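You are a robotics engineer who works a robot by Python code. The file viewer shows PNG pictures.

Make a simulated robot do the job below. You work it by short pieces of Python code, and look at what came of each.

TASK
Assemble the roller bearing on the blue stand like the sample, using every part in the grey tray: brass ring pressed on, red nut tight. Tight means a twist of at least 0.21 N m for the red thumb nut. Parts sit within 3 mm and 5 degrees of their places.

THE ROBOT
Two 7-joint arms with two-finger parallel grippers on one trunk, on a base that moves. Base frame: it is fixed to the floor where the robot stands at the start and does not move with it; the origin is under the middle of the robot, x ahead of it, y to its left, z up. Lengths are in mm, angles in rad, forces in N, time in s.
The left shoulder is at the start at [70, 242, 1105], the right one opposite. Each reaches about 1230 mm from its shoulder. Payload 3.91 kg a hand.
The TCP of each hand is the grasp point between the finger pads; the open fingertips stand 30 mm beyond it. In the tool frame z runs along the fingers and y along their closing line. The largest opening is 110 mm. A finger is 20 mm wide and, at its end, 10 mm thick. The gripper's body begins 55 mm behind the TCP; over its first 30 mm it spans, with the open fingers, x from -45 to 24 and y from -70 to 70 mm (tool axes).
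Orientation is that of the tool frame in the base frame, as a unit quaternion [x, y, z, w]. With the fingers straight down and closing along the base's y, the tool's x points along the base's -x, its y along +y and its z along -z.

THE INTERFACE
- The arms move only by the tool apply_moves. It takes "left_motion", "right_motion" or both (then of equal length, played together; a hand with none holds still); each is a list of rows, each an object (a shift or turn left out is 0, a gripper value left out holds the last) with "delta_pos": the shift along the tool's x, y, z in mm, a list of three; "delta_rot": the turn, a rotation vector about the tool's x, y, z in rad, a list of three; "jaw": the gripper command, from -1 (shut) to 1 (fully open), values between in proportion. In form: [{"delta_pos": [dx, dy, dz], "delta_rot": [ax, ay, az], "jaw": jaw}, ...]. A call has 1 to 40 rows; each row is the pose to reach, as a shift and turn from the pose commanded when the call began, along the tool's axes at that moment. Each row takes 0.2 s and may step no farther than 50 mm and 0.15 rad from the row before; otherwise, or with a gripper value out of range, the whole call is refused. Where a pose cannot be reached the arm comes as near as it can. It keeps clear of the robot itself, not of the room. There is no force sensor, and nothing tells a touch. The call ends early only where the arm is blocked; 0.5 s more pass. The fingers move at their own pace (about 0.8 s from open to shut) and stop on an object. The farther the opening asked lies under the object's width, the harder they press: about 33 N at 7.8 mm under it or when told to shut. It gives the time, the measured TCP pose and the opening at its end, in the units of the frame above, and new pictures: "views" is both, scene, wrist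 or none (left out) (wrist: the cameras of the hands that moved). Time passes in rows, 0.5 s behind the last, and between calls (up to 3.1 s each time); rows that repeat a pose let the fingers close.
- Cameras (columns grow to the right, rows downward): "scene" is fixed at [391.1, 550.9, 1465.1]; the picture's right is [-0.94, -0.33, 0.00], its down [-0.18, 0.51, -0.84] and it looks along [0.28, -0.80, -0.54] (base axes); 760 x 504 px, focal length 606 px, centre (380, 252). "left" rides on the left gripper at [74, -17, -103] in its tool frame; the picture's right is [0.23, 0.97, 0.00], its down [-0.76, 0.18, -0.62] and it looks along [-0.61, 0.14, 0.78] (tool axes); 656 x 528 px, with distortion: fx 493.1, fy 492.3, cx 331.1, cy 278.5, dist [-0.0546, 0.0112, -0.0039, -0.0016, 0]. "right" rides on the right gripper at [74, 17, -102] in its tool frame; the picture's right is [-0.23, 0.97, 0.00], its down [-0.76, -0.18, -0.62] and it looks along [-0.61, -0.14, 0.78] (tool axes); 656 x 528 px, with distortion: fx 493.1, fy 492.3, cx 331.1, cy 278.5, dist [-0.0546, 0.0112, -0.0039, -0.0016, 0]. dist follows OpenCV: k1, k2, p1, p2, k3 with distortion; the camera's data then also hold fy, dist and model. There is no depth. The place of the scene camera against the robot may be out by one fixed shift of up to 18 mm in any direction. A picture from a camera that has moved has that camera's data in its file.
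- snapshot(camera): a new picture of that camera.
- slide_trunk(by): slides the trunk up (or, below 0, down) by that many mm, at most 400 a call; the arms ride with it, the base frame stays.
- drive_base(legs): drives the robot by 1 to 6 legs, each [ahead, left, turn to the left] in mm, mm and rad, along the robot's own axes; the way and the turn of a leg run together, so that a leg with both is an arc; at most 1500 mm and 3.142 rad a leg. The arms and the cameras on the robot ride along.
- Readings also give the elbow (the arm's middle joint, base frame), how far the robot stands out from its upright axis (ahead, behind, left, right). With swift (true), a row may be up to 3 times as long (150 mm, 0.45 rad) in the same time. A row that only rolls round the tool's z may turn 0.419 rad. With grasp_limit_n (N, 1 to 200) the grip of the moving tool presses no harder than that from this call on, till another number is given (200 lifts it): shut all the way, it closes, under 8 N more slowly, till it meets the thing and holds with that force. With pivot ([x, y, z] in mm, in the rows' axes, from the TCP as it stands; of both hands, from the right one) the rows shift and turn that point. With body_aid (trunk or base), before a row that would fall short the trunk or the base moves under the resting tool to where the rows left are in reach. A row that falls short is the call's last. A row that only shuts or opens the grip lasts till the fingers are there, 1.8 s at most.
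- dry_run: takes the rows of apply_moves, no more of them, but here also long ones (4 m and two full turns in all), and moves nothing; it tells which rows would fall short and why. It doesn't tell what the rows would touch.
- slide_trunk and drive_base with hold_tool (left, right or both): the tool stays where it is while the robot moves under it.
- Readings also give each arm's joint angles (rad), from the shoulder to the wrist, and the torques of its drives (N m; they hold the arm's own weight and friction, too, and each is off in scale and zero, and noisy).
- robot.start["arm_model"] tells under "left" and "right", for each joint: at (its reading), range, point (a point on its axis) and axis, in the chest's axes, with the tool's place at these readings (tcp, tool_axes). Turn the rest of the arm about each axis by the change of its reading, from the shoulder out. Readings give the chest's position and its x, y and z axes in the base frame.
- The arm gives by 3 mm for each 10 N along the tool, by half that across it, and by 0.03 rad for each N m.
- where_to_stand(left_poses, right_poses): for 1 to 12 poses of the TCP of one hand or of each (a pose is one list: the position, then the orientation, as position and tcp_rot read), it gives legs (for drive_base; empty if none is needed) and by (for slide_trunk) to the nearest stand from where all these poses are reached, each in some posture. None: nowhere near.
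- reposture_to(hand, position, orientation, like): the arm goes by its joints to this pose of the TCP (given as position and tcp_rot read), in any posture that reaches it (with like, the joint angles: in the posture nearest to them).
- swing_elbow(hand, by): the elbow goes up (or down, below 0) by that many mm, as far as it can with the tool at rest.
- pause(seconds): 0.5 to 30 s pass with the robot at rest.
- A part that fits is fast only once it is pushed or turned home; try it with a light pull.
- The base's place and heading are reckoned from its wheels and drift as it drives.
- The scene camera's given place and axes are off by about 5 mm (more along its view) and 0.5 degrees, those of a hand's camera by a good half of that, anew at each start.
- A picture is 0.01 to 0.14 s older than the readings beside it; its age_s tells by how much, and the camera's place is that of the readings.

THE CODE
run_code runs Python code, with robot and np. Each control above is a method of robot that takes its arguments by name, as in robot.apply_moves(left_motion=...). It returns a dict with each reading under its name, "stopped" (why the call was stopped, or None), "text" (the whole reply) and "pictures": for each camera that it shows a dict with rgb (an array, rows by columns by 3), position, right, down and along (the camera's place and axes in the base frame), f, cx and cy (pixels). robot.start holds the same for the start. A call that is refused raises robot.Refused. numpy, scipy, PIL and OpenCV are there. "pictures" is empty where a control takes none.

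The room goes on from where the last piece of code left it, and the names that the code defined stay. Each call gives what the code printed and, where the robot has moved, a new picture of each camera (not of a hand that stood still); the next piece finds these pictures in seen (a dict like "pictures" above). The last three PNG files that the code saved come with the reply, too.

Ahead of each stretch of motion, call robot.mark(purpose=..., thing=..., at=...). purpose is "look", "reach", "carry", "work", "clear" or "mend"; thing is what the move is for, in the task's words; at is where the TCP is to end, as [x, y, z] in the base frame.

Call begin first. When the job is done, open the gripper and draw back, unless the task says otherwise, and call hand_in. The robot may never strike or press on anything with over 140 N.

Request:
begin()

```text
The code runs in /workdir/runs/start0.
time: 0.0
left_position: [799.0, 167.6, 1144.9]
left_tcp_rot: [0.0, 1.0, 0.0, 0.0]
left_width: 109.9
left_joint angles: [1.583, 0.63, -1.127, 1.658, 1.614, -2.016, 1.04]
left_joint torques: [49.94, -1.14, 17.66, 2.23, 0.12, 0.1, -0.04]
left_elbow: [525.4, 533.8, 1127.2]
right_position: [743.2, -484.0, 1210.2]
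right_tcp_rot: [0.0, 1.0, 0.0, 0.0]
right_width: 110.0
right_joint angles: [1.707, -0.4, 1.164, 1.641, -1.731, -2.014, -1.3]
right_joint torques: [60.11, 4.3, -13.66, -4.0, 0.42, -0.04, 0.03]
right_elbow: [574.6, -61.8, 1192.2]
trunk travel left (down, up): [-550.0, 390.0]
robot x, y, heading: [-2.2, -3.2, 0.002]
stands out: [863.0, 270.0, 632.0, 554.0]
chest position: [12.2, 0.4, 1104.3]
chest axes: [[0.9999, 0.0, -0.0111], [0.0, 1.0, -0.0015], [0.0111, 0.0015, 0.9999]]
at 0 s; pictures: scene, right, left
```

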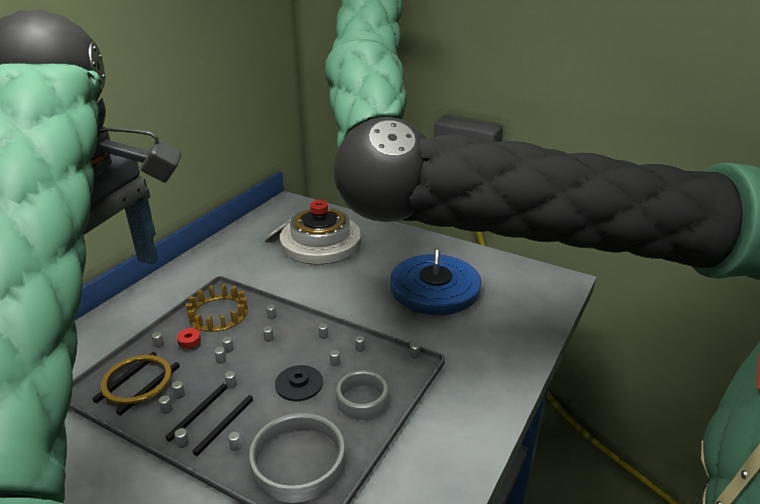

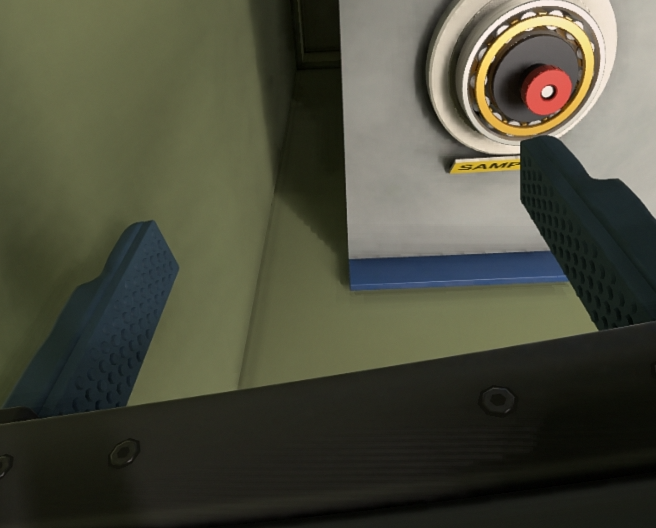

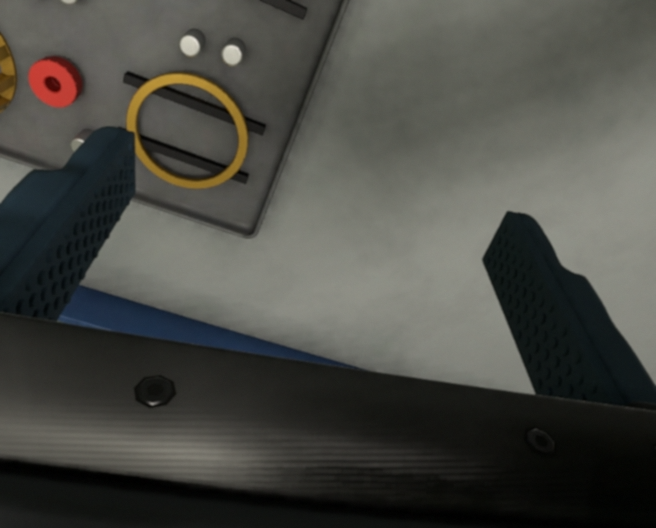

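```python
import cv2, json
from PIL import Image
print(robot.start.keys())
print(json.dumps(robot.start['arm_model'],default=str)[:3000])
P=robot.start['pictures']
for k,v in P.items():
    print(k,{a:(b if a!='rgb' else b.shape) for a,b in v.items()})
def save(im,name,box=None,s=1):
    if box is not None:
        im=im[box[1]:box[3],box[0]:box[2]]
    im=cv2.resize(im,None,fx=s,fy=s,interpolation=cv2.INTER_CUBIC)
    Image.fromarray(im).save(name)
save(P['scene']['rgb'],'a.png',(60,260,460,504),3.5)
save(P['scene']['rgb'],'b.png',(250,180,500,330),5)
save(P['right']['rgb'],'c.png',(410,0,640,190),5)
```

```text
dict_keys(['stopped', 'text', 'time', 'left_position', 'left_tcp_rot', 'left_width', 'left_joint angles', 'left_joint torques', 'left_elbow', 'right_position', 'right_tcp_rot', 'right_width', 'right_joint angles', 'right_joint torques', 'right_elbow', 'trunk travel left (down, up)', 'robot x, y, heading', 'stands out', 'chest position', 'chest axes', 'pictures', 'arm_model'])
{"left": {"at": [1.58336, 0.62954, -1.12661, 1.65894, 1.61408, -2.01533, 1.03969], "range": [[-1.15192, 2.96706], [-0.40143, 2.56563], [-2.56563, 2.56563], [0.03491, 2.51327], [-2.86234, 2.86234], [-2.00713, 2.00713], [-3.00197, 3.00197]], "point": [[57.7, 154.2, 1.7], [57.7, 240.8, 1.8], [188.8, 336.3, 5.0], [514.1, 532.0, 29.0], [617.2, 426.9, 101.1], [769.4, 162.3, 249.6], [770.6, 162.4, 194.6]], "axis": [[0.0, -1.0, -0.0015], [-0.0236, -0.0015, 0.9997], [-0.8081, -0.5887, -0.02], [0.2743, -0.346, -0.8973], [-0.4482, 0.7795, -0.4376], [-0.8619, -0.5067, -0.0198], [-0.0214, -0.0027, 0.9998]], "slides": [false, false, false, false, false, false, false], "tcp": [773.5, 162.8, 59.6], "tool_axes": [[-0.9998, -0.0002, -0.0214], [-0.0003, 1.0, 0.0027], [0.0214, 0.0027, -0.9998]]}, "right": {"at":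 [1.70658, -0.40055, 1.16483, 1.64009, -1.73189, -2.01359, -1.29992], "range": [[-1.15192, 2.96706], [-0.40143, 2.56563], [-2.56563, 2.56563], [0.03491, 2.51327], [-2.86234, 2.86234], [-2.00713, 2.00713], [-3.00197, 3.00197]], "point": [[57.7, -157.6, 1.2], [57.7, -244.2, 1.0], [205.5, -181.0, 23.0], [561.3, -64.9, 90.7], [633.0, -191.9, 165.7], [712.0, -487.8, 312.2], [713.2, -487.6, 257.2]], "axis": [[0.0, -1.0, -0.0015], [0.1464, 0.0015, -0.9892], [0.9109, 0.3897, 0.1354], [0.2868, -0.3623, -0.8868], [0.2327, -0.8716, 0.4314], [-0.9633, -0.2677, -0.0213], [0.0214, 0.0025, -0.9998]], "slides": [false, false, false, false, false, false, false], "tcp": [716.1, -487.3, 122.2], "tool_axes": [[-0.9998, -0.0001, -0.0214], [-0.0001, 1.0, 0.0025], [0.0214, 0.0025, -0.9998]]}}
scene {'position': array([ 391.1,  550.9, 1465.1]), 'right': array([-0.9444, -0.3288,  0.    ]), 'down': array([-0.177 ,  0.5084, -0.8427]), 'along': array([ 0.2771, -0.7959, -0.5383]), 'f': 606.1, 'cx': 380.0, 'cy': 252.0, 'age_s': 0.131, 'rgb': (504, 760, 3)}
right {'position': array([ 669.8, -466.1, 1315. ]), 'right': array([ 2.271e-01,  9.739e-01, -9.000e-04]), 'down': array([ 0.7626, -0.1773,  0.6221]), 'along': array([ 0.6057, -0.1421, -0.783 ]), 'f': 493.1, 'cx': 331.1, 'cy': 278.5, 'fy': 492.3, 'dist': array([-0.0546,  0.0112, -0.0039, -0.0016,  0.    ]), 'model': 'radial', 'age_s': 0.1, 'rgb': (528, 656, 3)}
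left {'position': array([ 725.7,  148.8, 1247.3]), 'right': array([-2.273e-01,  9.738e-01, -1.000e-04]), 'down': array([0.7612, 0.1777, 0.6237]), 'along': array([ 0.6074,  0.1416, -0.7817]), 'f': 493.1, 'cx': 331.1, 'cy': 278.5, 'fy': 492.3, 'dist': array([-0.0546,  0.0112, -0.0039, -0.0016,  0.    ]), 'model': 'radial', 'age_s': 0.13, 'rgb': (528, 656, 3)}
at 0 s; pictures: a.png, b.png, c.png
```

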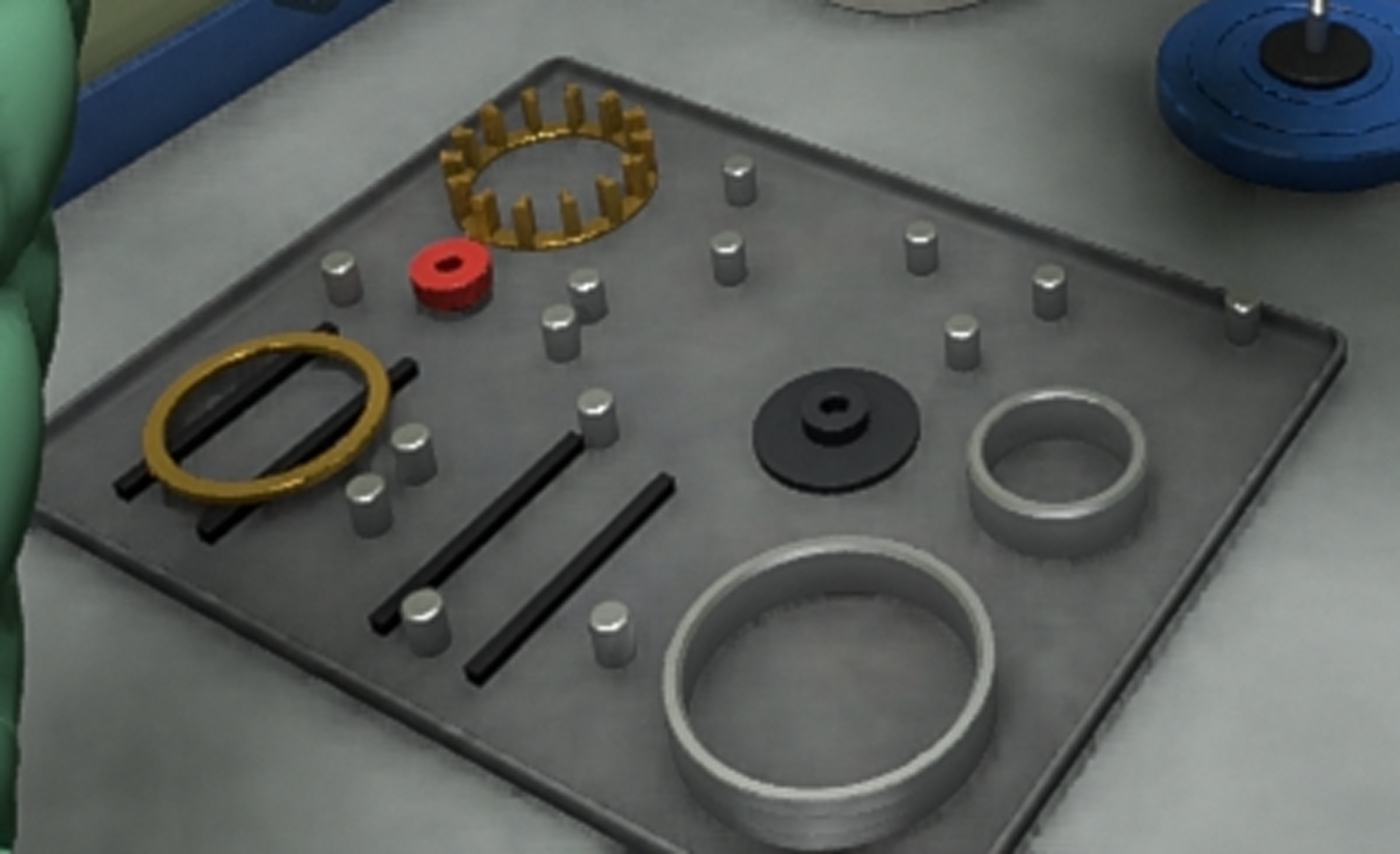

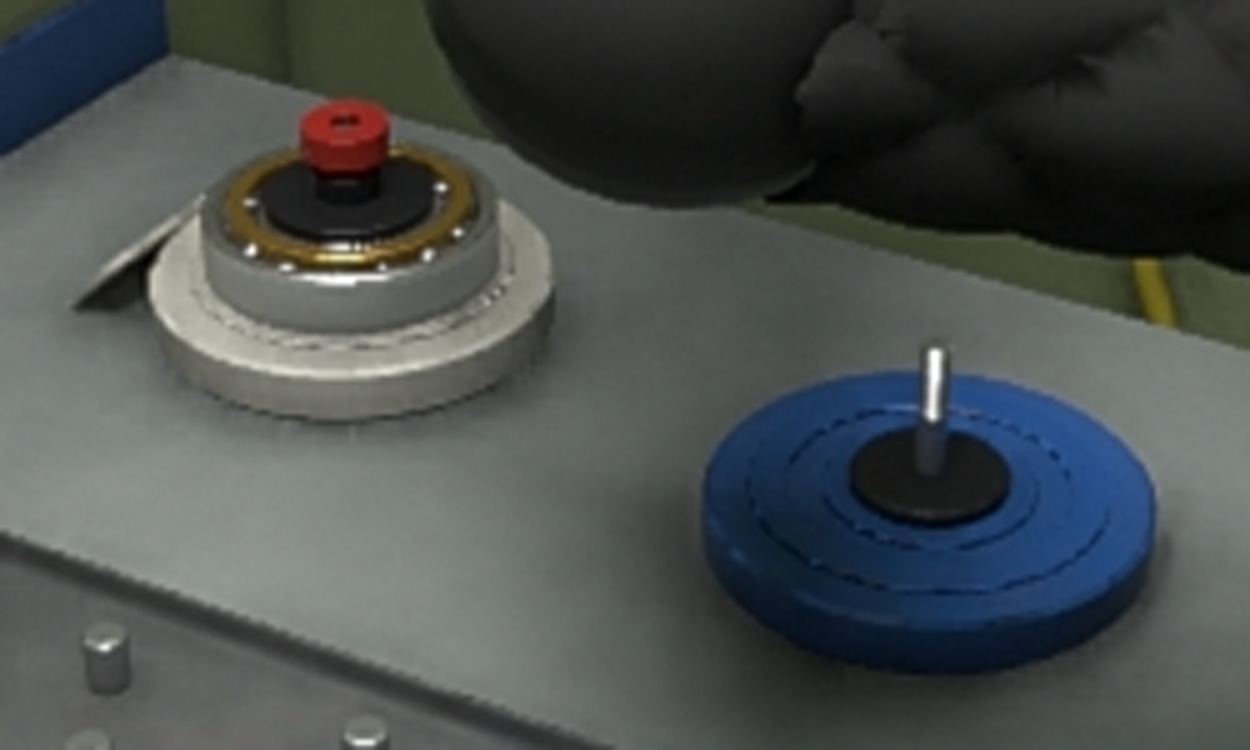

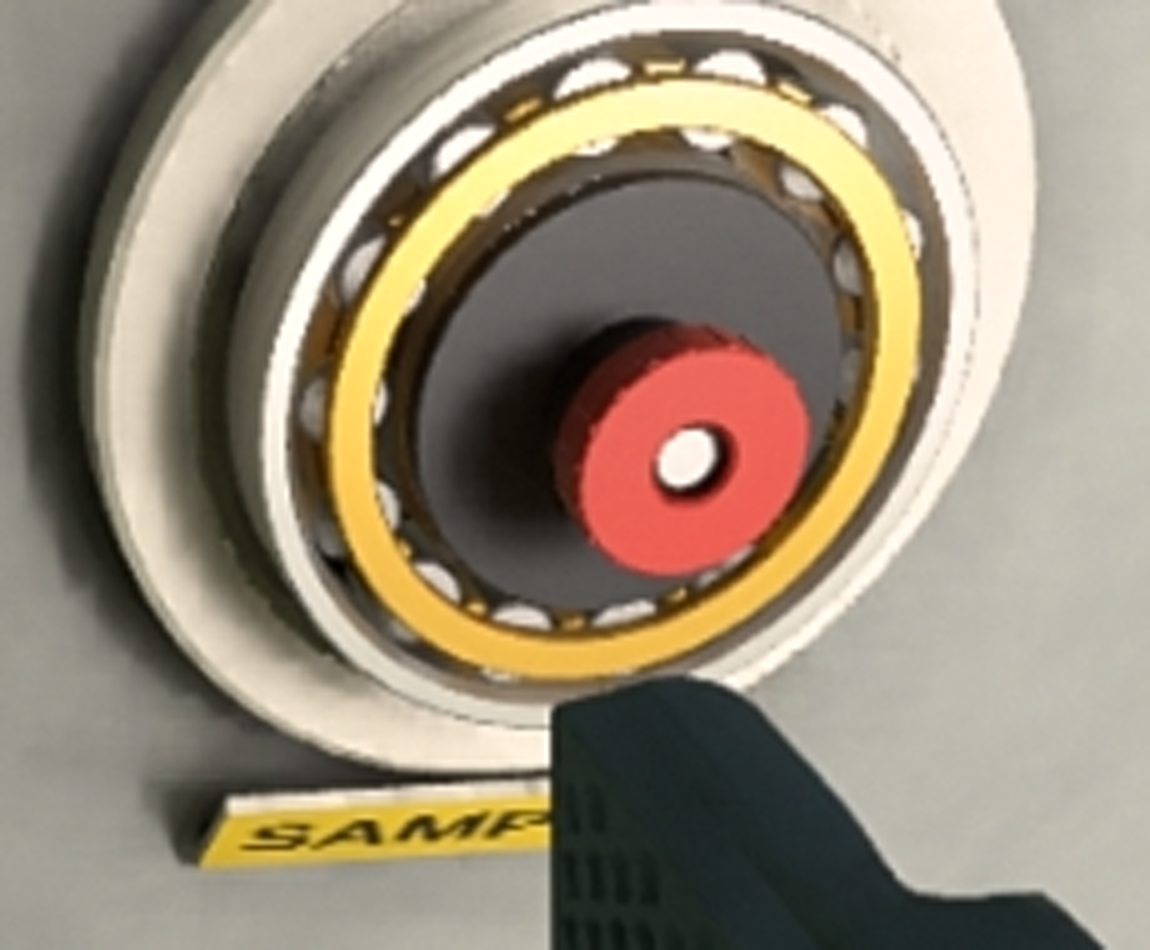

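```python
from scipy.spatial.transform import Rotation as Rot
from scipy.optimize import least_squares
np.set_printoptions(precision=2,suppress=True,linewidth=160)
def Kd(c):
    K=np.array([[c['f'],0,c['cx']],[0,c.get('fy',c['f']),c['cy']],[0,0,1.]])
    return K,np.array(c.get('dist',np.zeros(5)),float)
def Rc(c):
    M=np.array([c['right'],c['down'],c['along']],float)
    u,s,vt=np.linalg.svd(M); return u@vt
def proj(c,X):
    X=np.atleast_2d(np.array(X,float)); K,d=Kd(c)
    Y=(X-c['position'])@Rc(c).T
    x=Y[:,0]/Y[:,2]; y=Y[:,1]/Y[:,2]; r2=x*x+y*y
    k=1+d[0]*r2+d[1]*r2*r2+d[4]*r2**3
    xd=x*k+2*d[2]*x*y+d[3]*(r2+2*x*x); yd=y*k+d[2]*(r2+2*y*y)+2*d[3]*x*y
    return np.stack([K[0,0]*xd+K[0,2],K[1,1]*yd+K[1,2]],1)
def ray(c,uv):
    uv=np.atleast_2d(np.array(uv,float)); K,d=Kd(c)
    n=cv2.undistortPointsIter(uv.reshape(-1,1,2),K,d,None,None,(cv2.TERM_CRITERIA_COUNT|cv2.TERM_CRITERIA_EPS,50,1e-9)).reshape(-1,2)
    v=np.c_[n,np.ones(len(n))]@Rc(c)
    return v/np.linalg.norm(v,axis=1,keepdims=True)
def onz(c,uv,z):
    v=ray(c,uv); t=(z-c['position'][2])/v[:,2]
    return c['position']+v*t[:,None]
def tri(obs):
    A=np.zeros((3,3));b=np.zeros(3)
    for c,uv in obs:
        v=ray(c,uv)[0]; M=np.eye(3)-np.outer(v,v); A+=M; b+=M@c['position']
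    X=np.linalg.solve(A,b)
    return X,[float(np.linalg.norm(np.cross(ray(c,uv)[0],X-c['position']))) for c,uv in obs]
S0,L0,R0=P['scene'],P['left'],P['right']
def sa(x,y): return (60+(x+.5)/3.5-.5,260+(y+.5)/3.5-.5)
def sb(x,y): return (250+(x+.5)/5-.5,180+(y+.5)/5-.5)
print('nut',tri([(S0,sa(450,263)),(L0,(53,84))]))
print('r',tri([(S0,sa(411,437)),(L0,(190,45))]))
print('r',tri([(S0,sa(366,488)),(L0,(231,54))]))
print('sample nut',tri([(S0,sb(345,121)),(R0,(410+695/5,462/5))]))
save(L0['rgb'],'a.png',(0,0,360,250),3.5)
```

```text
nut (array([892.82, -27.5 , 863.62]), [8.247019465695951, 8.247019465696102])
r (array([838.89,  75.74, 873.16]), [7.814398378181554, 7.8143983781815995])
r (array([838.52, 104.69, 873.53]), [7.668198500841775, 7.6681985008415925])
sample nut (array([ 818.97, -334.91,  945.57]), [1.1629513658765382, 1.162951365876476])
at 0 s; pictures: a.png
```

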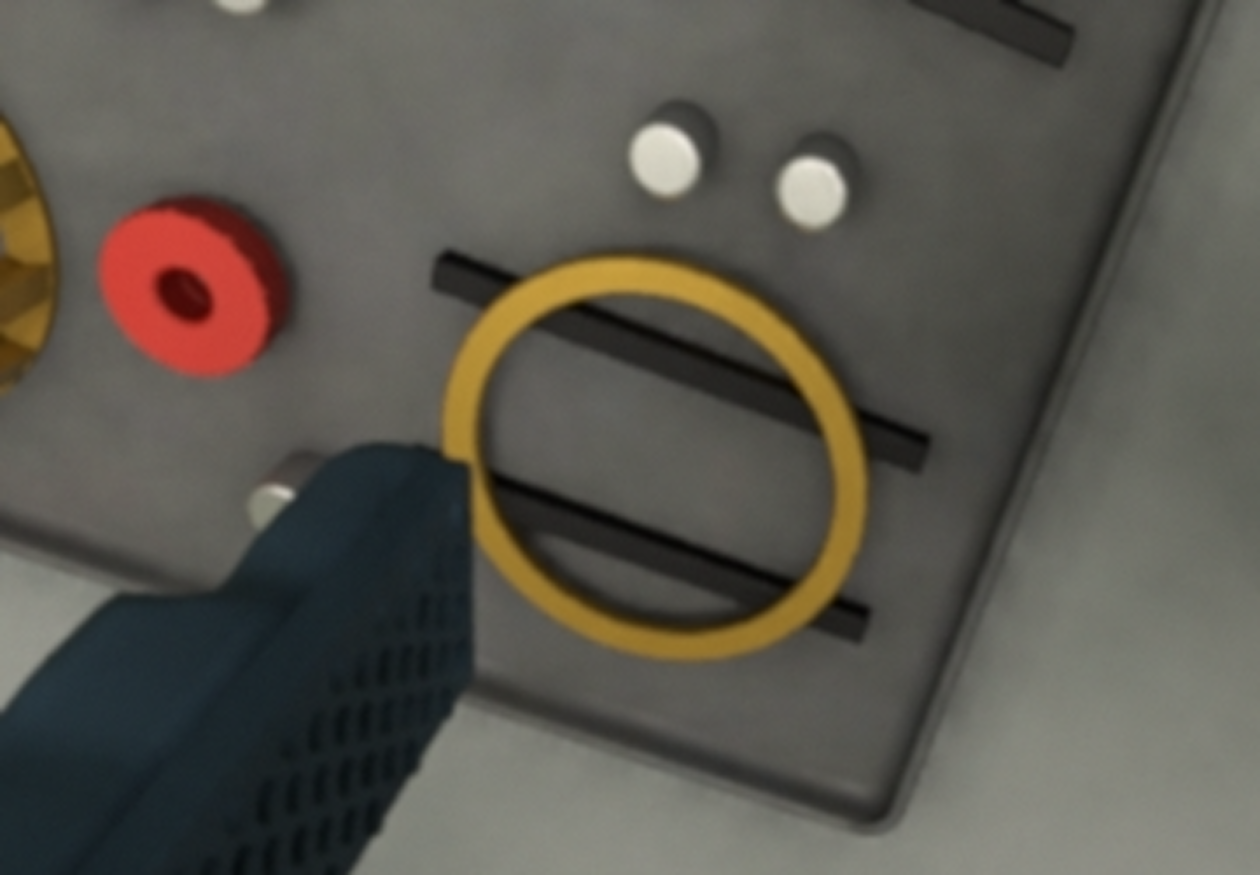

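```python
rol_a=[(340,264),(586,281),(560,319),(738,167),(728,244),(920,234),(1048,277),(961,327),(1241,303),(596,402),(411,437),(366,488),(422,603),(609,615)]
for zt in (850,865,880):
    print('table',zt)
    print(' rollers',onz(S0,[sa(*p) for p in rol_a],zt+18)[:,:2].round(0).tolist())
    for n,p,h in [('cage',sa(550,175),6),('nut',sa(450,263),15),('brass',sa(267,415),10),('washer',sa(836,428),4),('inner',sa(1056,453),25),('outer',sa(828,668),25),('stand',sb(930,495),20),('sample',sb(350,270),20)]:
        print(' ',n,onz(S0,p,zt+h))
    print(' tray',onz(S0,[sa(560,58),sa(1345,338),(62,410)],zt+8))
    print(' outer dia',np.linalg.norm(np.diff(onz(S0,[sa(663,680),sa(995,650)],zt+25),axis=0)),'inner',np.linalg.norm(np.diff(onz(S0,[sa(967,460),sa(1147,447)],zt+25),axis=0)),'brass',np.linalg.norm(np.diff(onz(S0,[sa(143,440),sa(391,392)],zt+10),axis=0)))
    print(' table corners',onz(S0,[(283,191),(596,279),(497,500)],zt))
```

```text
table 850
 rollers [[940.0, -2.0], [834.0, -27.0], [831.0, -2.0], [810.0, -119.0], [788.0, -69.0], [712.0, -102.0], [649.0, -94.0], [672.0, -53.0], [566.0, -105.0], [791.0, 35.0], [849.0, 76.0], [850.0, 104.0], [797.0, 145.0], [731.0, 127.0]]
  cage [[897.88 -98.11 856.  ]]
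  nut [[897.82 -20.71 865.  ]]
  brass [[917.13  78.21 860.  ]]
  washer [[702.3    4.64 854.  ]]
  inner [[606.54   7.85 875.  ]]
  outer [[644.49 127.75 875.  ]]
  stand [[ 580.08 -280.48  870.  ]]
  sample [[ 828.17 -352.71  870.  ]]
 tray [[ 942.9  -179.95  858.  ]
 [ 521.76 -109.45  858.  ]
 [ 972.92  157.78  858.  ]]
 outer dia 112.82618653725656 inner 68.83836785590088 brass 93.87443592635034
 table corners [[ 996.09 -526.6   850.  ]
 [ 319.16 -400.18  850.  ]
 [ 406.68   97.26  850.  ]]
table 865
 rollers [[926.0, 12.0], [823.0, -12.0], [820.0, 12.0], [799.0, -102.0], [778.0, -53.0], [704.0, -86.0], [642.0, -78.0], [665.0, -38.0], [562.0, -89.0], [781.0, 48.0], [838.0, 88.0], [838.0, 116.0], [787.0, 155.0], [722.0, 138.0]]
  cage [[885.4  -82.12 871.  ]]
  nut [[885.15  -6.42 880.  ]]
  brass [[904.09  89.93 875.  ]]
  washer [[694.66  18.05 869.  ]]
  inner [[601.06  21.65 890.  ]]
  outer [[638.05 138.51 890.  ]]
  stand [[ 575.31 -259.53  885.  ]]
  sample [[ 817.15 -329.93  885.  ]]
 tray [[ 929.26 -161.89  873.  ]
 [ 518.54  -93.13  873.  ]
 [ 958.55  167.49  873.  ]]
 outer dia 109.95821026533842 inner 67.08853644116022 brass 91.54735521424449
 table corners [[ 981.33 -500.33  865.  ]
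 [ 320.91 -376.99  865.  ]
 [ 406.3   108.32  865.  ]]
table 880
 rollers [[912.0, 26.0], [812.0, 2.0], [809.0, 25.0], [789.0, -85.0], [768.0, -37.0], [696.0, -69.0], [636.0, -62.0], [658.0, -22.0], [557.0, -72.0], [771.0, 61.0], [826.0, 100.0], [827.0, 127.0], [776.0, 165.0], [714.0, 149.0]]
  cage [[872.92 -66.14 886.  ]]
  nut [[872.49   7.87 895.  ]]
  brass [[891.05 101.65 890.  ]]
  washer [[687.03  31.46 884.  ]]
  inner [[595.58  35.46 905.  ]]
  outer [[631.61 149.27 905.  ]]
  stand [[ 570.55 -238.57  900.  ]]
  sample [[ 806.14 -307.16  900.  ]]
 tray [[ 915.63 -143.83  888.  ]
 [ 515.31  -76.82  888.  ]
 [ 944.17  177.2   888.  ]]
 outer dia 107.09023399342037 inner 65.33870502641958 brass 89.22027450213845
 table corners [[ 966.58 -474.05  880.  ]
 [ 322.67 -353.79  880.  ]
 [ 405.92  119.38  880.  ]]
at 0 s; pictures: none, as the robot has not moved
```

```python
import time, pickle, os
print(os.getcwd(), os.cpu_count())
AM=robot.start['arm_model']
def fk(hand,q,rd):
    m=AM[hand]; R=np.eye(3); t=np.zeros(3); pts=[]
    for i in range(7):
        p=np.array(m['point'][i]); a=np.array(m['axis'][i]); a=a/np.linalg.norm(a)
        pts.append(R@p+t)
        Ri=Rot.from_rotvec(a*(q[i]-m['at'][i])).as_matrix()
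        t=t+R@(p-Ri@p); R=R@Ri
    C=np.array(rd['chest axes']).T; c=np.array(rd['chest position'])
    return C@(R@np.array(m['tcp'])+t)+c, C@R@np.array(m['tool_axes']).T, np.array(pts)@C.T+c
for h in ('left','right'):
    p,R,pts=fk(h,robot.start[h+'_joint angles'],robot.start); print(p,Rot.from_matrix(R).as_quat()); print(pts)
def Rdown(yaw_deg):
    return Rot.from_euler('z',yaw_deg,degrees=True)*Rot.from_quat([0,1,0,0])
CMD={h:[np.array(robot.start[h+'_position'],float),Rot.from_quat(robot.start[h+'_tcp_rot']),1.0] for h in ('left','right')}
def rows_from(hand,poses):
    p0,R0_,_=CMD[hand]; out=[]
    for p,R,j in poses:
        r={'delta_pos':[float(x) for x in R0_.inv().apply(np.array(p,float)-p0)],'delta_rot':[float(x) for x in (R0_.inv()*R).as_rotvec()]}
        if j is not None: r['jaw']=float(j)
        out.append(r)
    return out
for hand,seq in [('right',[([600,-300,1080],0),([590,-100,1060],0),([600,20,900],0)]),('right',[([600,-300,1080],45),([590,-100,1060],45),([600,20,900],45)]),('left',[([620,100,1080],0),([600,20,900],0),([600,20,1000],0),([575,-260,1000],0),([575,-260,920],0)])]:
    r=robot.dry_run(**{hand+'_motion':rows_from(hand,[(p,Rdown(y),None) for p,y in seq])}); print(r['text']); print(r.keys())
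```

```text
/workdir/runs/start0 2
[ 786.62  163.95 1154.62] [-0.  1.  0.  0.]
[[  69.91  154.6  1105.13]
 [  69.91  241.2  1105.1 ]
 [ 200.99  336.77 1106.65]
 [ 526.45  532.65 1126.61]
 [ 630.54  427.79 1197.62]
 [ 784.85  163.6  1344.65]
 [ 785.38  163.66 1289.64]]
[ 729.12 -487.08 1219.87] [0.   1.   0.   0.01]
[[  69.91 -157.2  1105.1 ]
 [  69.91 -243.8  1105.03]
 [ 217.96 -180.65 1125.36]
 [ 574.5   -64.63 1189.11]
 [ 646.76 -191.59 1263.63]
 [ 726.79 -487.33 1409.9 ]
 [ 727.48 -487.2  1354.89]]
right hand would fall short: row 1, 2, 3 (row 1: joint 2, 6 at its end (1 is at the shoulder); short by 258.0 mm and 0.0 rad; another posture of the arm reaches the last pose; with body_aid the robot looks for a place from which the rows are in reach)
dict_keys(['stopped', 'text', 'right hand would fall short', 'pictures'])
right hand would fall short: row 1, 2, 3 (row 1: joint 2, 6 at its end (1 is at the shoulder); short by 258.0 mm and 0.768 rad; another posture of the arm reaches the last pose; with body_aid the robot looks for a place from which the rows are in reach)
dict_keys(['stopped', 'text', 'right hand would fall short', 'pictures'])
left hand would fall short: row 3, 4, 5 (row 3: the arm would meet the other arm; short by 83.0 mm and 0.0 rad; another posture of the arm reaches the last pose; with body_aid the robot looks for a place from which the rows are in reach)
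dict_keys(['stopped', 'text', 'left hand would fall short', 'pictures'])
at 0 s; pictures: scene
```

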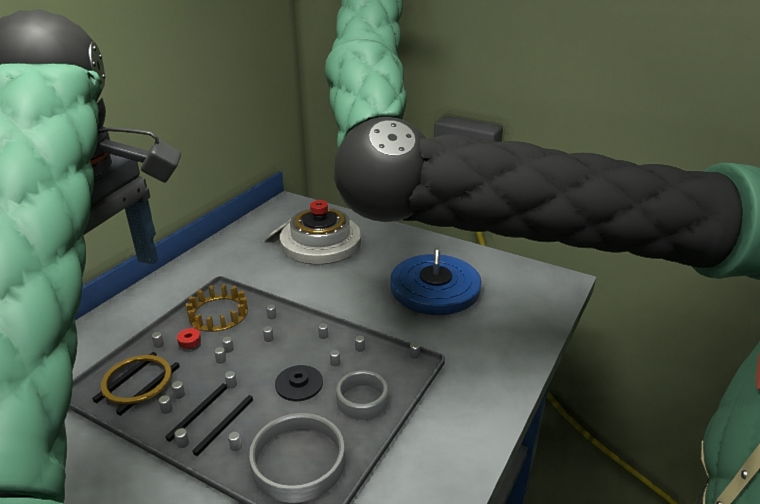

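```python
for k in ('left_position','left_tcp_rot','right_position','right_tcp_rot','chest axes'): print(k,repr(robot.start[k]))
print('corner floor',onz(R0,[(297,68)],0),onz(R0,[(297,68)],100))
print(tri([(R0,(262,250)),(S0,(297,100))]))
# vertical corner line by plan intersection
def plan(c,uv): v=ray(c,uv)[0]; return c['position'][:2],v[:2]/np.linalg.norm(v[:2])
a,u=plan(R0,(262,250)); b,w=plan(S0,(297,100)); t=np.linalg.solve(np.c_[u,-w],b-a); print('corner',a+u*t[0])
for z in (850,865,880): print(z,onz(R0,[(341,5),(349,258),(550,250)],z))
save(R0['rgb'],'a.png',None,2)
save(S0['rgb'],'b.png',None,2)
```

```text
left_position [799.0, 167.6, 1144.9]
left_tcp_rot [0.0, 1.0, 0.0, 0.0]
right_position [743.2, -484.0, 1210.2]
right_tcp_rot [0.0, 1.0, 0.0, 0.0]
chest axes [[0.9999, 0.0, -0.0111], [0.0, 1.0, -0.0015], [0.0111, 0.0015, 0.9999]]
corner floor [[ 998.3  -633.09    0.  ]] [[ 973.32 -620.39  100.  ]]
(array([ 907.71, -551.81, 1036.3 ]), [50.258368209214815, 50.25836820921483])
corner [ 998.5  -632.55]
850 [[ 744.82 -475.26  850.  ]
 [1004.48 -523.18  850.  ]
 [1046.5  -292.43  850.  ]]
865 [[ 742.4  -474.97  865.  ]
 [ 993.68 -521.34  865.  ]
 [1034.35 -298.03  865.  ]]
880 [[ 739.98 -474.67  880.  ]
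 [ 982.88 -519.5   880.  ]
 [1022.2  -303.64  880.  ]]
at 0 s; pictures: a.png, b.png
```

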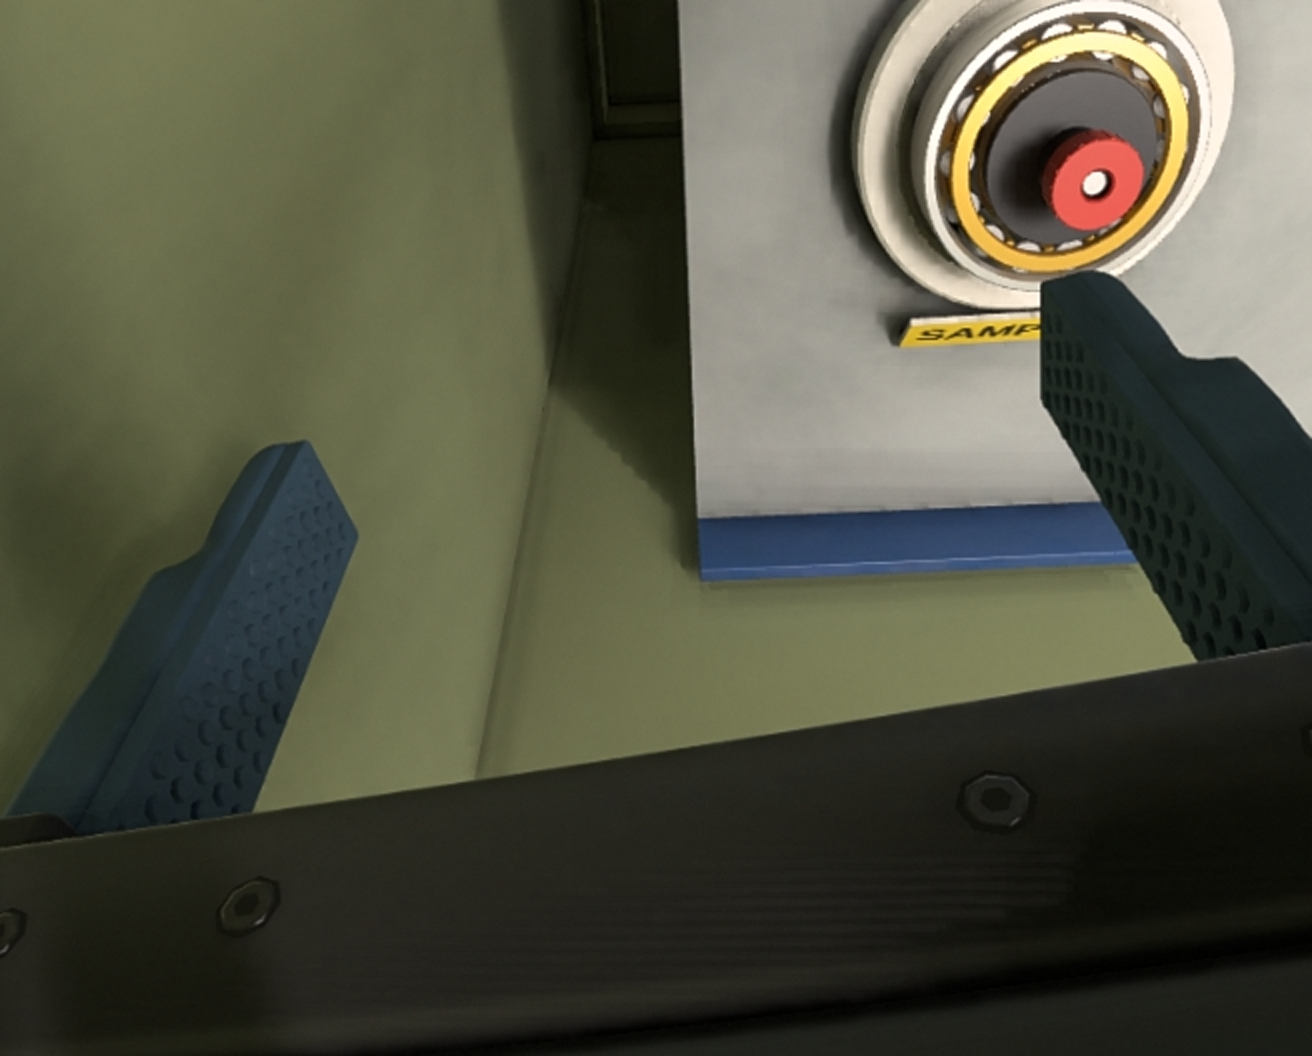

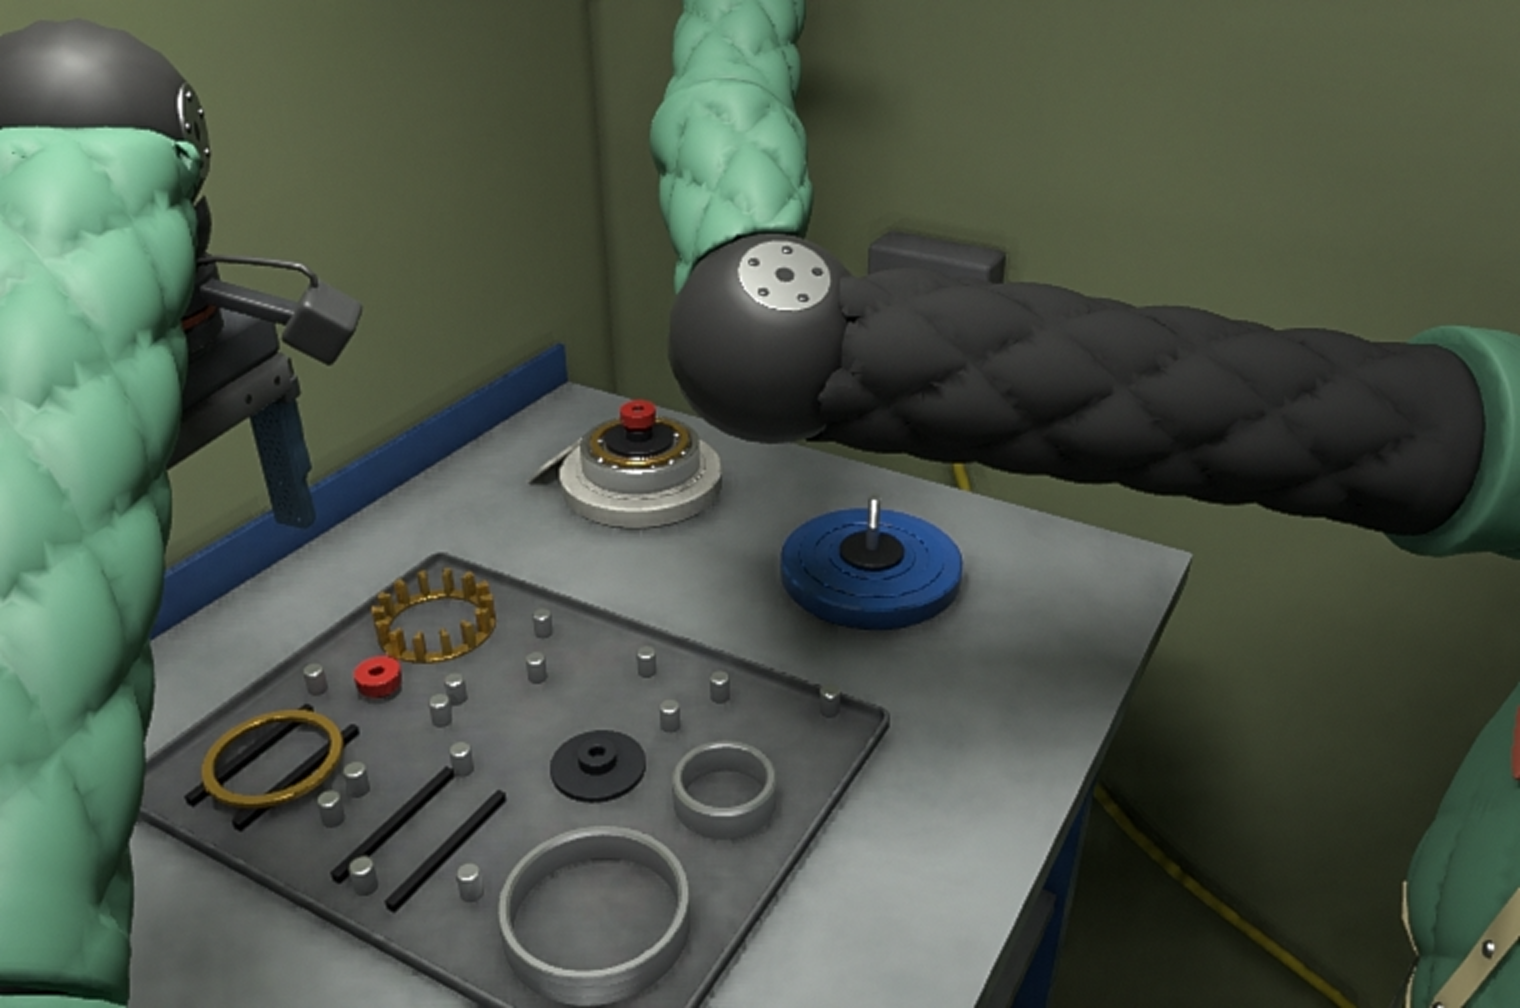

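```python
VIEWS=[]   # all left camera views with readings
def avg_snap(cam,n=4):
    ims=[];r=None
    for i in range(n):
        r=robot.snapshot(camera=cam); ims.append(r['pictures'][cam]['rgb'].astype(np.float32))
    c=dict(r['pictures'][cam]); c['img']=np.mean(ims,0); c['rgb']=np.clip(c['img']+.5,0,255).astype(np.uint8); c['sd']=float(np.std(ims,0).mean())
    return c,r
La,r=avg_snap('left',6); print(r['text']); print(La['sd'])
La['p']=np.array(robot.start['left_position']); La['q']=np.array(robot.start['left_tcp_rot']); La['w']=robot.start['left_width']; VIEWS.append(La)
Ra,_=avg_snap('right',6); Sa,_=avg_snap('scene',6)
robot.mark(purpose='clear',thing='blue stand',at=[743,-484,1210])
r=robot.swing_elbow(hand='right',by=360); print(r['text'])
```

```text
taken
5.306279182434082
time: 0.9
left_position: [798.9, 167.7, 1144.9]
left_tcp_rot: [0.0, 1.0, 0.0, -0.001]
left_width: 109.9
left_joint angles: [1.58, 0.632, -1.127, 1.662, 1.613, -2.012, 1.038]
left_joint torques: [50.31, -0.59, 17.8, 2.0, 0.17, 0.05, -0.05]
left_elbow: [526.7, 534.0, 1127.4]
right_position: [743.9, -484.5, 1210.2]
right_tcp_rot: [0.0, 1.0, -0.001, -0.001]
right_width: 110.0
right_joint angles: [1.74, -0.415, 1.216, 1.642, -1.761, -1.972, -1.293]
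right_joint torques: [59.85, 4.72, -15.38, -4.92, 0.33, -0.11, 0.05]
right_elbow: [568.6, -56.0, 1204.6]
right hand out of reach, approached as far as the arm can: row 1
trunk travel left (down, up): [-550.0, 390.0]
robot x, y, heading: [-2.2, -3.2, 0.002]
stands out: [863.0, 270.0, 633.0, 554.0]
chest position: [12.3, 2.1, 1106.1]
chest axes: [[0.9999, 0.0, -0.011], [0.0, 1.0, -0.0016], [0.011, 0.0016, 0.9999]]
at 1 s; pictures: scene
```

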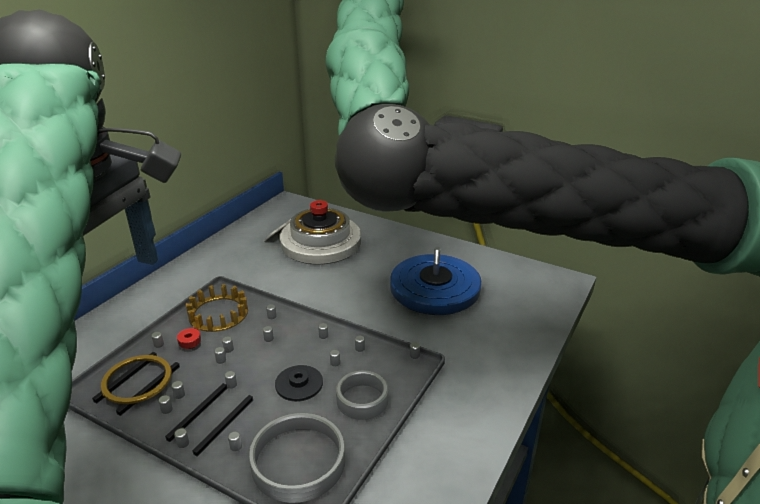

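```python
def dry(hand,seq):
    r=robot.dry_run(**{hand+'_motion':rows_from(hand,seq)}); return r['text']
for dz in (100,150,200,250,300):
    D=np.array([0,0,dz])
    for yaw in (0,-90,-170,60):
        seq=[([660,110,1130],-30),([600,20,1080],-80),([600,20,900],-80),([600,20,1020],-80),([575,-260,1020],yaw*0.5-40),([575,-260,1020],yaw),([575,-260,910],yaw),([575,-260,1020],yaw),([700,-100,1020],yaw*0.5),([926,12,900],0)]
        print(dz,yaw,dry('left',[(np.array(p)-D,Rdown(y),None) for p,y in seq])[:200])
```

```text
100 0 left hand would fall short: row 2, 3, 4, 5, 6, 7, 8, 9, 10 (row 2: the arm would meet the other arm; short by 30.0 mm and 0.209 rad; another posture of the arm reaches the last pose; with body_aid the
100 -90 left hand would fall short: row 2, 3, 4, 5, 6, 7, 8, 9, 10 (row 2: the arm would meet the other arm; short by 30.0 mm and 0.209 rad; another posture of the arm reaches the last pose; with body_aid the
100 -170 left hand would fall short: row 2, 3, 4, 5, 6, 7, 8, 9, 10 (row 2: the arm would meet the other arm; short by 30.0 mm and 0.209 rad; another posture of the arm reaches the last pose; with body_aid the
100 60 left hand would fall short: row 2, 3, 4, 5, 6, 7, 8, 9, 10 (row 2: the arm would meet the other arm; short by 30.0 mm and 0.209 rad; another posture of the arm reaches the last pose; with body_aid the
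150 0 left hand would fall short: row 2 (row 2: the arm would meet the other arm; short by 11.0 mm and 0.087 rad; another posture of the arm reaches the last pose; with body_aid the robot looks for a place 
150 -90 left hand would fall short: row 2 (row 2: the arm would meet the other arm; short by 11.0 mm and 0.087 rad; another posture of the arm reaches the last pose; with body_aid the robot looks for a place 
150 -170 left hand would fall short: row 2 (row 2: the arm would meet the other arm; short by 11.0 mm and 0.087 rad; another posture of the arm reaches the last pose; with body_aid the robot looks for a place 
150 60 left hand would fall short: row 2 (row 2: the arm would meet the other arm; short by 11.0 mm and 0.087 rad; another posture of the arm reaches the last pose; with body_aid the robot looks for a place 
200 0 every row is in reach
200 -90 every row is in reach
200 -170 every row is in reach
200 60 every row is in reach
250 0 every row is in reach
250 -90 every row is in reach
250 -170 every row is in reach
250 60 every row is in reach
300 0 every row is in reach
300 -90 every row is in reach
300 -170 every row is in reach
300 60 every row is in reach
at 1 s; pictures: scene
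```

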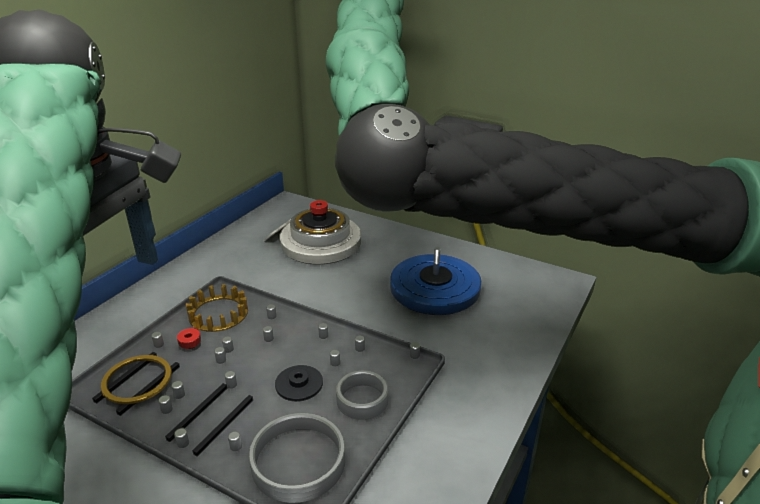

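```python
def fkc(hand,q):
    m=AM[hand]; R=np.eye(3); t=np.zeros(3); pts=[]
    for i in range(7):
        p=np.array(m['point'][i]); a=np.array(m['axis'][i]); a=a/np.linalg.norm(a)
        pts.append(R@p+t)
        Ri=Rot.from_rotvec(a*(q[i]-m['at'][i])).as_matrix()
        t=t+R@(p-Ri@p); R=R@Ri
    C=Rot.from_euler('y',-0.0214*-1).as_matrix().T if False else Rot.from_rotvec([0.0026,-0.0214,0]).as_matrix()
    c=np.array([12.2,0.4,1104.3])
    return C@(R@np.array(m['tcp'])+t)+c, C@R@np.array(m['tool_axes']).T, np.array(pts)@C.T+c
for h in ('left','right'):
    p,R,pts=fkc(h,AM[h]['at']); print(p,Rot.from_matrix(R).as_quat().round(4),pts[3])
OFF={h:np.array(robot.start[h+'_position'])-fkc(h,AM[h]['at'])[0] for h in ('left','right')}
def ik3(hand,p,R,j3,q0):
    def f(x):
        q=np.r_[x[:2],j3,x[2:]]; a,b,_=fkc(hand,q)
        return np.r_[a+OFF[hand]-p,200*(Rot.from_matrix(b)*R.inv()).as_rotvec()]
    s=least_squares(f,np.r_[q0[:2],q0[3:]]); x=s.x
    return np.r_[x[:2],j3,x[2:]],s.cost
for tgt in ([743,-484,1210],[743,-484,1100],[743,-484,960],[850,-490,1150]):
    q=np.array(AM['right']['at']); print(tgt)
    for j3 in np.arange(0.9,2.6,0.2):
        q,c=ik3('right',np.array(tgt),Rdown(0),j3,q); print('  ',q,fkc('right',q)[2][3].round(0),round(c,2))
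```

```text
[ 784.24  163.02 1180.86] [-0.    1.    0.    0.02] [ 525.55  532.31 1145.68]
[ 725.53 -487.24 1240.53] [-0.    1.    0.    0.02] [ 571.43  -64.75 1206.82]
[743, -484, 1210]
   [ 1.52 -0.3   0.9   1.62 -1.6  -2.23 -1.33] [ 596. -114. 1123.] 0.0
   [ 1.66 -0.38  1.1   1.62 -1.73 -2.07 -1.31] [ 579.  -76. 1186.] 0.0
   [ 1.8  -0.43  1.3   1.62 -1.85 -1.92 -1.28] [ 557.  -53. 1248.] 0.0
   [ 1.95 -0.45  1.5   1.62 -1.96 -1.79 -1.23] [ 530.  -42. 1309.] 0.0
   [ 2.09 -0.45  1.7   1.62 -2.08 -1.66 -1.17] [ 500.  -44. 1368.] 0.0
   [ 2.24 -0.42  1.9   1.62 -2.2  -1.54 -1.09] [ 467.  -59. 1426.] 0.0
   [ 2.38 -0.36  2.1   1.62 -2.35 -1.42 -0.99] [ 429.  -87. 1480.] 0.0
   [ 2.51 -0.27  2.3   1.62 -2.52 -1.31 -0.86] [ 388. -131. 1530.] 0.0
   [ 2.63 -0.14  2.5   1.62 -2.73 -1.22 -0.69] [ 345. -193. 1570.] 0.0
[743, -484, 1100]
   [ 1.35 -0.32  0.9   1.73 -1.47 -2.19 -1.32] [ 588. -102. 1032.] 0.0
   [ 1.5  -0.41  1.1   1.73 -1.61 -2.02 -1.33] [ 580.  -61. 1102.] 0.0
   [ 1.65 -0.46  1.3   1.73 -1.72 -1.86 -1.31] [ 567.  -37. 1171.] 0.0
   [ 1.8  -0.48  1.5   1.73 -1.83 -1.72 -1.28] [ 548.  -26. 1238.] 0.0
   [ 1.96 -0.48  1.7   1.73 -1.95 -1.58 -1.23] [ 526.  -28. 1304.] 0.0
   [ 2.11 -0.45  1.9   1.73 -2.07 -1.44 -1.17] [ 499.  -43. 1369.] 0.0
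   [ 2.26 -0.38  2.1   1.73 -2.21 -1.3  -1.08] [ 468.  -72. 1431.] 0.0
   [ 2.4  -0.29  2.3   1.73 -2.39 -1.17 -0.95] [ 432. -119. 1490.] 0.0
   [ 2.53 -0.15  2.5   1.73 -2.63 -1.05 -0.77] [ 390. -187. 1539.] 0.0
[743, -484, 960]
   [ 1.13 -0.33  0.9   1.81 -1.26 -2.14 -1.25] [557. -94. 920.] 0.0
   [ 1.28 -0.42  1.1   1.81 -1.41 -1.97 -1.3 ] [564. -52. 993.] 0.0
   [ 1.44 -0.48  1.3   1.81 -1.53 -1.8  -1.31] [ 565.  -27. 1066.] 0.0
   [ 1.6  -0.5   1.5   1.81 -1.64 -1.65 -1.31] [ 561.  -16. 1138.] 0.0
   [ 1.76 -0.5   1.7   1.81 -1.75 -1.5  -1.29] [ 552.  -18. 1209.] 0.0
   [ 1.92 -0.46  1.9   1.81 -1.87 -1.35 -1.25] [ 538.  -34. 1280.] 0.0
   [ 2.07 -0.4   2.1   1.81 -2.01 -1.19 -1.19] [ 519.  -64. 1350.] 0.0
   [ 2.22 -0.3   2.3   1.81 -2.19 -1.03 -1.09] [ 493. -112. 1418.] 0.0
   [ 2.35 -0.15  2.5   1.81 -2.44 -0.88 -0.91] [ 460. -184. 1477.] 0.0
[850, -490, 1150]
   [ 1.46 -0.23  0.9   1.4  -1.35 -2.19 -1.07] [ 603. -150. 1087.] 0.0
   [ 1.58 -0.3   1.1   1.4  -1.52 -2.05 -1.09] [ 595. -116. 1143.] 0.0
   [ 1.7  -0.35  1.3   1.4  -1.67 -1.91 -1.09] [ 582.  -94. 1200.] 0.0
   [ 1.83 -0.37  1.5   1.4  -1.81 -1.78 -1.07] [ 566.  -85. 1257.] 0.0
   [ 1.96 -0.36  1.7   1.4  -1.95 -1.66 -1.03] [ 546.  -87. 1313.] 0.0
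   [ 2.08 -0.34  1.9   1.4  -2.1  -1.54 -0.97] [ 522. -100. 1367.] 0.0
   [ 2.21 -0.28  2.1   1.4  -2.26 -1.43 -0.89] [ 496. -125. 1419.] 0.0
   [ 2.32 -0.2   2.3   1.4  -2.45 -1.32 -0.78] [ 468. -164. 1466.] 0.0
   [ 2.42 -0.09  2.5   1.4  -2.66 -1.24 -0.65] [ 437. -216. 1504.] 0.0
at 1 s; pictures: none, as the robot has not moved
```

```python
from scipy.spatial.transform import Slerp
from scipy.interpolate import PchipInterpolator
LAST={'r':r}
def yaw_of(R): 
    x=R.apply([-1,0,0]); return np.degrees(np.arctan2(x[1],x[0]))
def line(hand,p1,R1,j1=None,vmax=38,wmax=0.13,nmin=2,n=None,p0=None,R0=None,j0=None):
    a,Ra_,ja=CMD[hand]
    p0=a if p0 is None else np.array(p0,float); R0=Ra_ if R0 is None else R0; j0=ja if j0 is None else j0
    p1=np.array(p1,float); rv=(R1*R0.inv()).as_rotvec()
    need=max(np.linalg.norm(p1-p0)/vmax,np.linalg.norm(rv)/wmax)
    if n is None: n=max(nmin,int(np.ceil(need+1.2)))
    w=np.ones(n); 
    if n>=3: w[0]=0.55; w[-1]=0.4
    s=np.cumsum(w)/w.sum()
    return [(p0+(p1-p0)*t,Rot.from_rotvec(rv*t)*R0,None if j1 is None else j1) for t in s]
def go(left=None,right=None,views='wrist',quiet=False,**kw):
    a={}
    if left: a['left_motion']=rows_from('left',left)
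    if right: a['right_motion']=rows_from('right',right)
    r=robot.apply_moves(views=views,**a,**kw)
    for h,s in (('left',left),('right',right)):
        if s:
            js=[x[2] for x in s if x[2] is not None]
            CMD[h]=[np.array(s[-1][0],float),s[-1][1],js[-1] if js else CMD[h][2]]
    LAST['r']=r
    extra=[k for k in r if k not in robot.start]
    if r['stopped'] or extra: print('!!',r['text'])
    if not quiet and left:
        Rm=Rot.from_quat(r['left_tcp_rot'])
        print('t',r['time'],'pos',r['left_position'],'err',(np.array(r['left_position'])-CMD['left'][0]).round(2),'rot err mrad',((Rm*CMD['left'][1].inv()).as_rotvec()*1000).round(1),'w',r['left_width'],'\n  q',r['left_joint angles'],'tq',r['left_joint torques'],'elb',r['left_elbow'])
    return r
def view(n=4,tag=''):
    c,_=avg_snap('left',n); r=LAST['r']
    c['p']=np.array(r['left_position']); c['q']=np.array(r['left_tcp_rot']); c['w']=r['left_width']; c['tag']=tag; c['cmd']=(CMD['left'][0].copy(),CMD['left'][1]); c['rd']={k:v for k,v in r.items() if k!='pictures'}
    VIEWS.append(c); return c
Lp=line('left',[660,135,1110],Rdown(-35),n=7); Rp=line('right',[850,-492,1175],Rdown(0),n=7)
print(robot.dry_run(left_motion=rows_from('left',Lp),right_motion=rows_from('right',Rp))['text'])
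robot.mark(purpose='reach',thing='inner ring',at=[600,20,900])
r=go(Lp,Rp); print(r['text'])
V1=view(6,'V1'); save(V1['rgb'],'a.png',None,2)
```

```text
every row is in reach
!! time: 3.5
left_position: [661.2, 130.5, 1111.3]
left_tcp_rot: [0.3, 0.954, -0.001, -0.002]
left_width: 109.9
left_joint angles: [1.782, 0.759, -1.417, 2.009, 1.833, -1.772, 0.677]
left_joint torques: [42.28, -2.51, 17.51, -2.72, 0.03, 0.06, -0.03]
left_elbow: [478.4, 591.1, 1201.9]
right_position: [848.9, -492.4, 1177.4]
right_tcp_rot: [0.0, 1.0, -0.001, -0.001]
right_width: 110.0
right_joint angles: [1.758, -0.34, 1.333, 1.382, -1.686, -1.892, -1.08]
right_joint torques: [64.2, 3.07, -15.09, -3.35, 0.34, -0.02, 0.05]
right_elbow: [579.8, -96.2, 1212.0]
left joints allow a turn about the tool's z of: [3.665, -2.443]
right joints allow a turn about the tool's z of: [4.014, -1.92]
trunk travel left (down, up): [-550.0, 390.0]
robot x, y, heading: [-2.2, -3.2, 0.002]
stands out: [911.0, 270.0, 674.0, 563.0]
chest position: [12.7, 1.5, 1106.0]
chest axes: [[0.9999, 0.0, -0.0107], [0.0, 1.0, -0.0014], [0.0107, 0.0014, 0.9999]]
t 3.5 pos [661.2, 130.5, 1111.3] err [ 1.2 -4.5  1.3] rot err mrad [-0.7  4.4  1.5] w 109.9 
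  q [1.782, 0.759, -1.417, 2.009, 1.833, -1.772, 0.677] tq [42.28, -2.51, 17.51, -2.72, 0.03, 0.06, -0.03] elb [478.4, 591.1, 1201.9]
time: 3.5
left_position: [661.2, 130.5, 1111.3]
left_tcp_rot: [0.3, 0.954, -0.001, -0.002]
left_width: 109.9
left_joint angles: [1.782, 0.759, -1.417, 2.009, 1.833, -1.772, 0.677]
left_joint torques: [42.28, -2.51, 17.51, -2.72, 0.03, 0.06, -0.03]
left_elbow: [478.4, 591.1, 1201.9]
right_position: [848.9, -492.4, 1177.4]
right_tcp_rot: [0.0, 1.0, -0.001, -0.001]
right_width: 110.0
right_joint angles: [1.758, -0.34, 1.333, 1.382, -1.686, -1.892, -1.08]
right_joint torques: [64.2, 3.07, -15.09, -3.35, 0.34, -0.02, 0.05]
right_elbow: [579.8, -96.2, 1212.0]
left joints allow a turn about the tool's z of: [3.665, -2.443]
right joints allow a turn about the tool's z of: [4.014, -1.92]
trunk travel left (down, up): [-550.0, 390.0]
robot x, y, heading: [-2.2, -3.2, 0.002]
stands out: [911.0, 270.0, 674.0, 563.0]
chest position: [12.7, 1.5, 1106.0]
chest axes: [[0.9999, 0.0, -0.0107], [0.0, 1.0, -0.0014], [0.0107, 0.0014, 0.9999]]
at 4 s; pictures: scene, right, left, a.png
```

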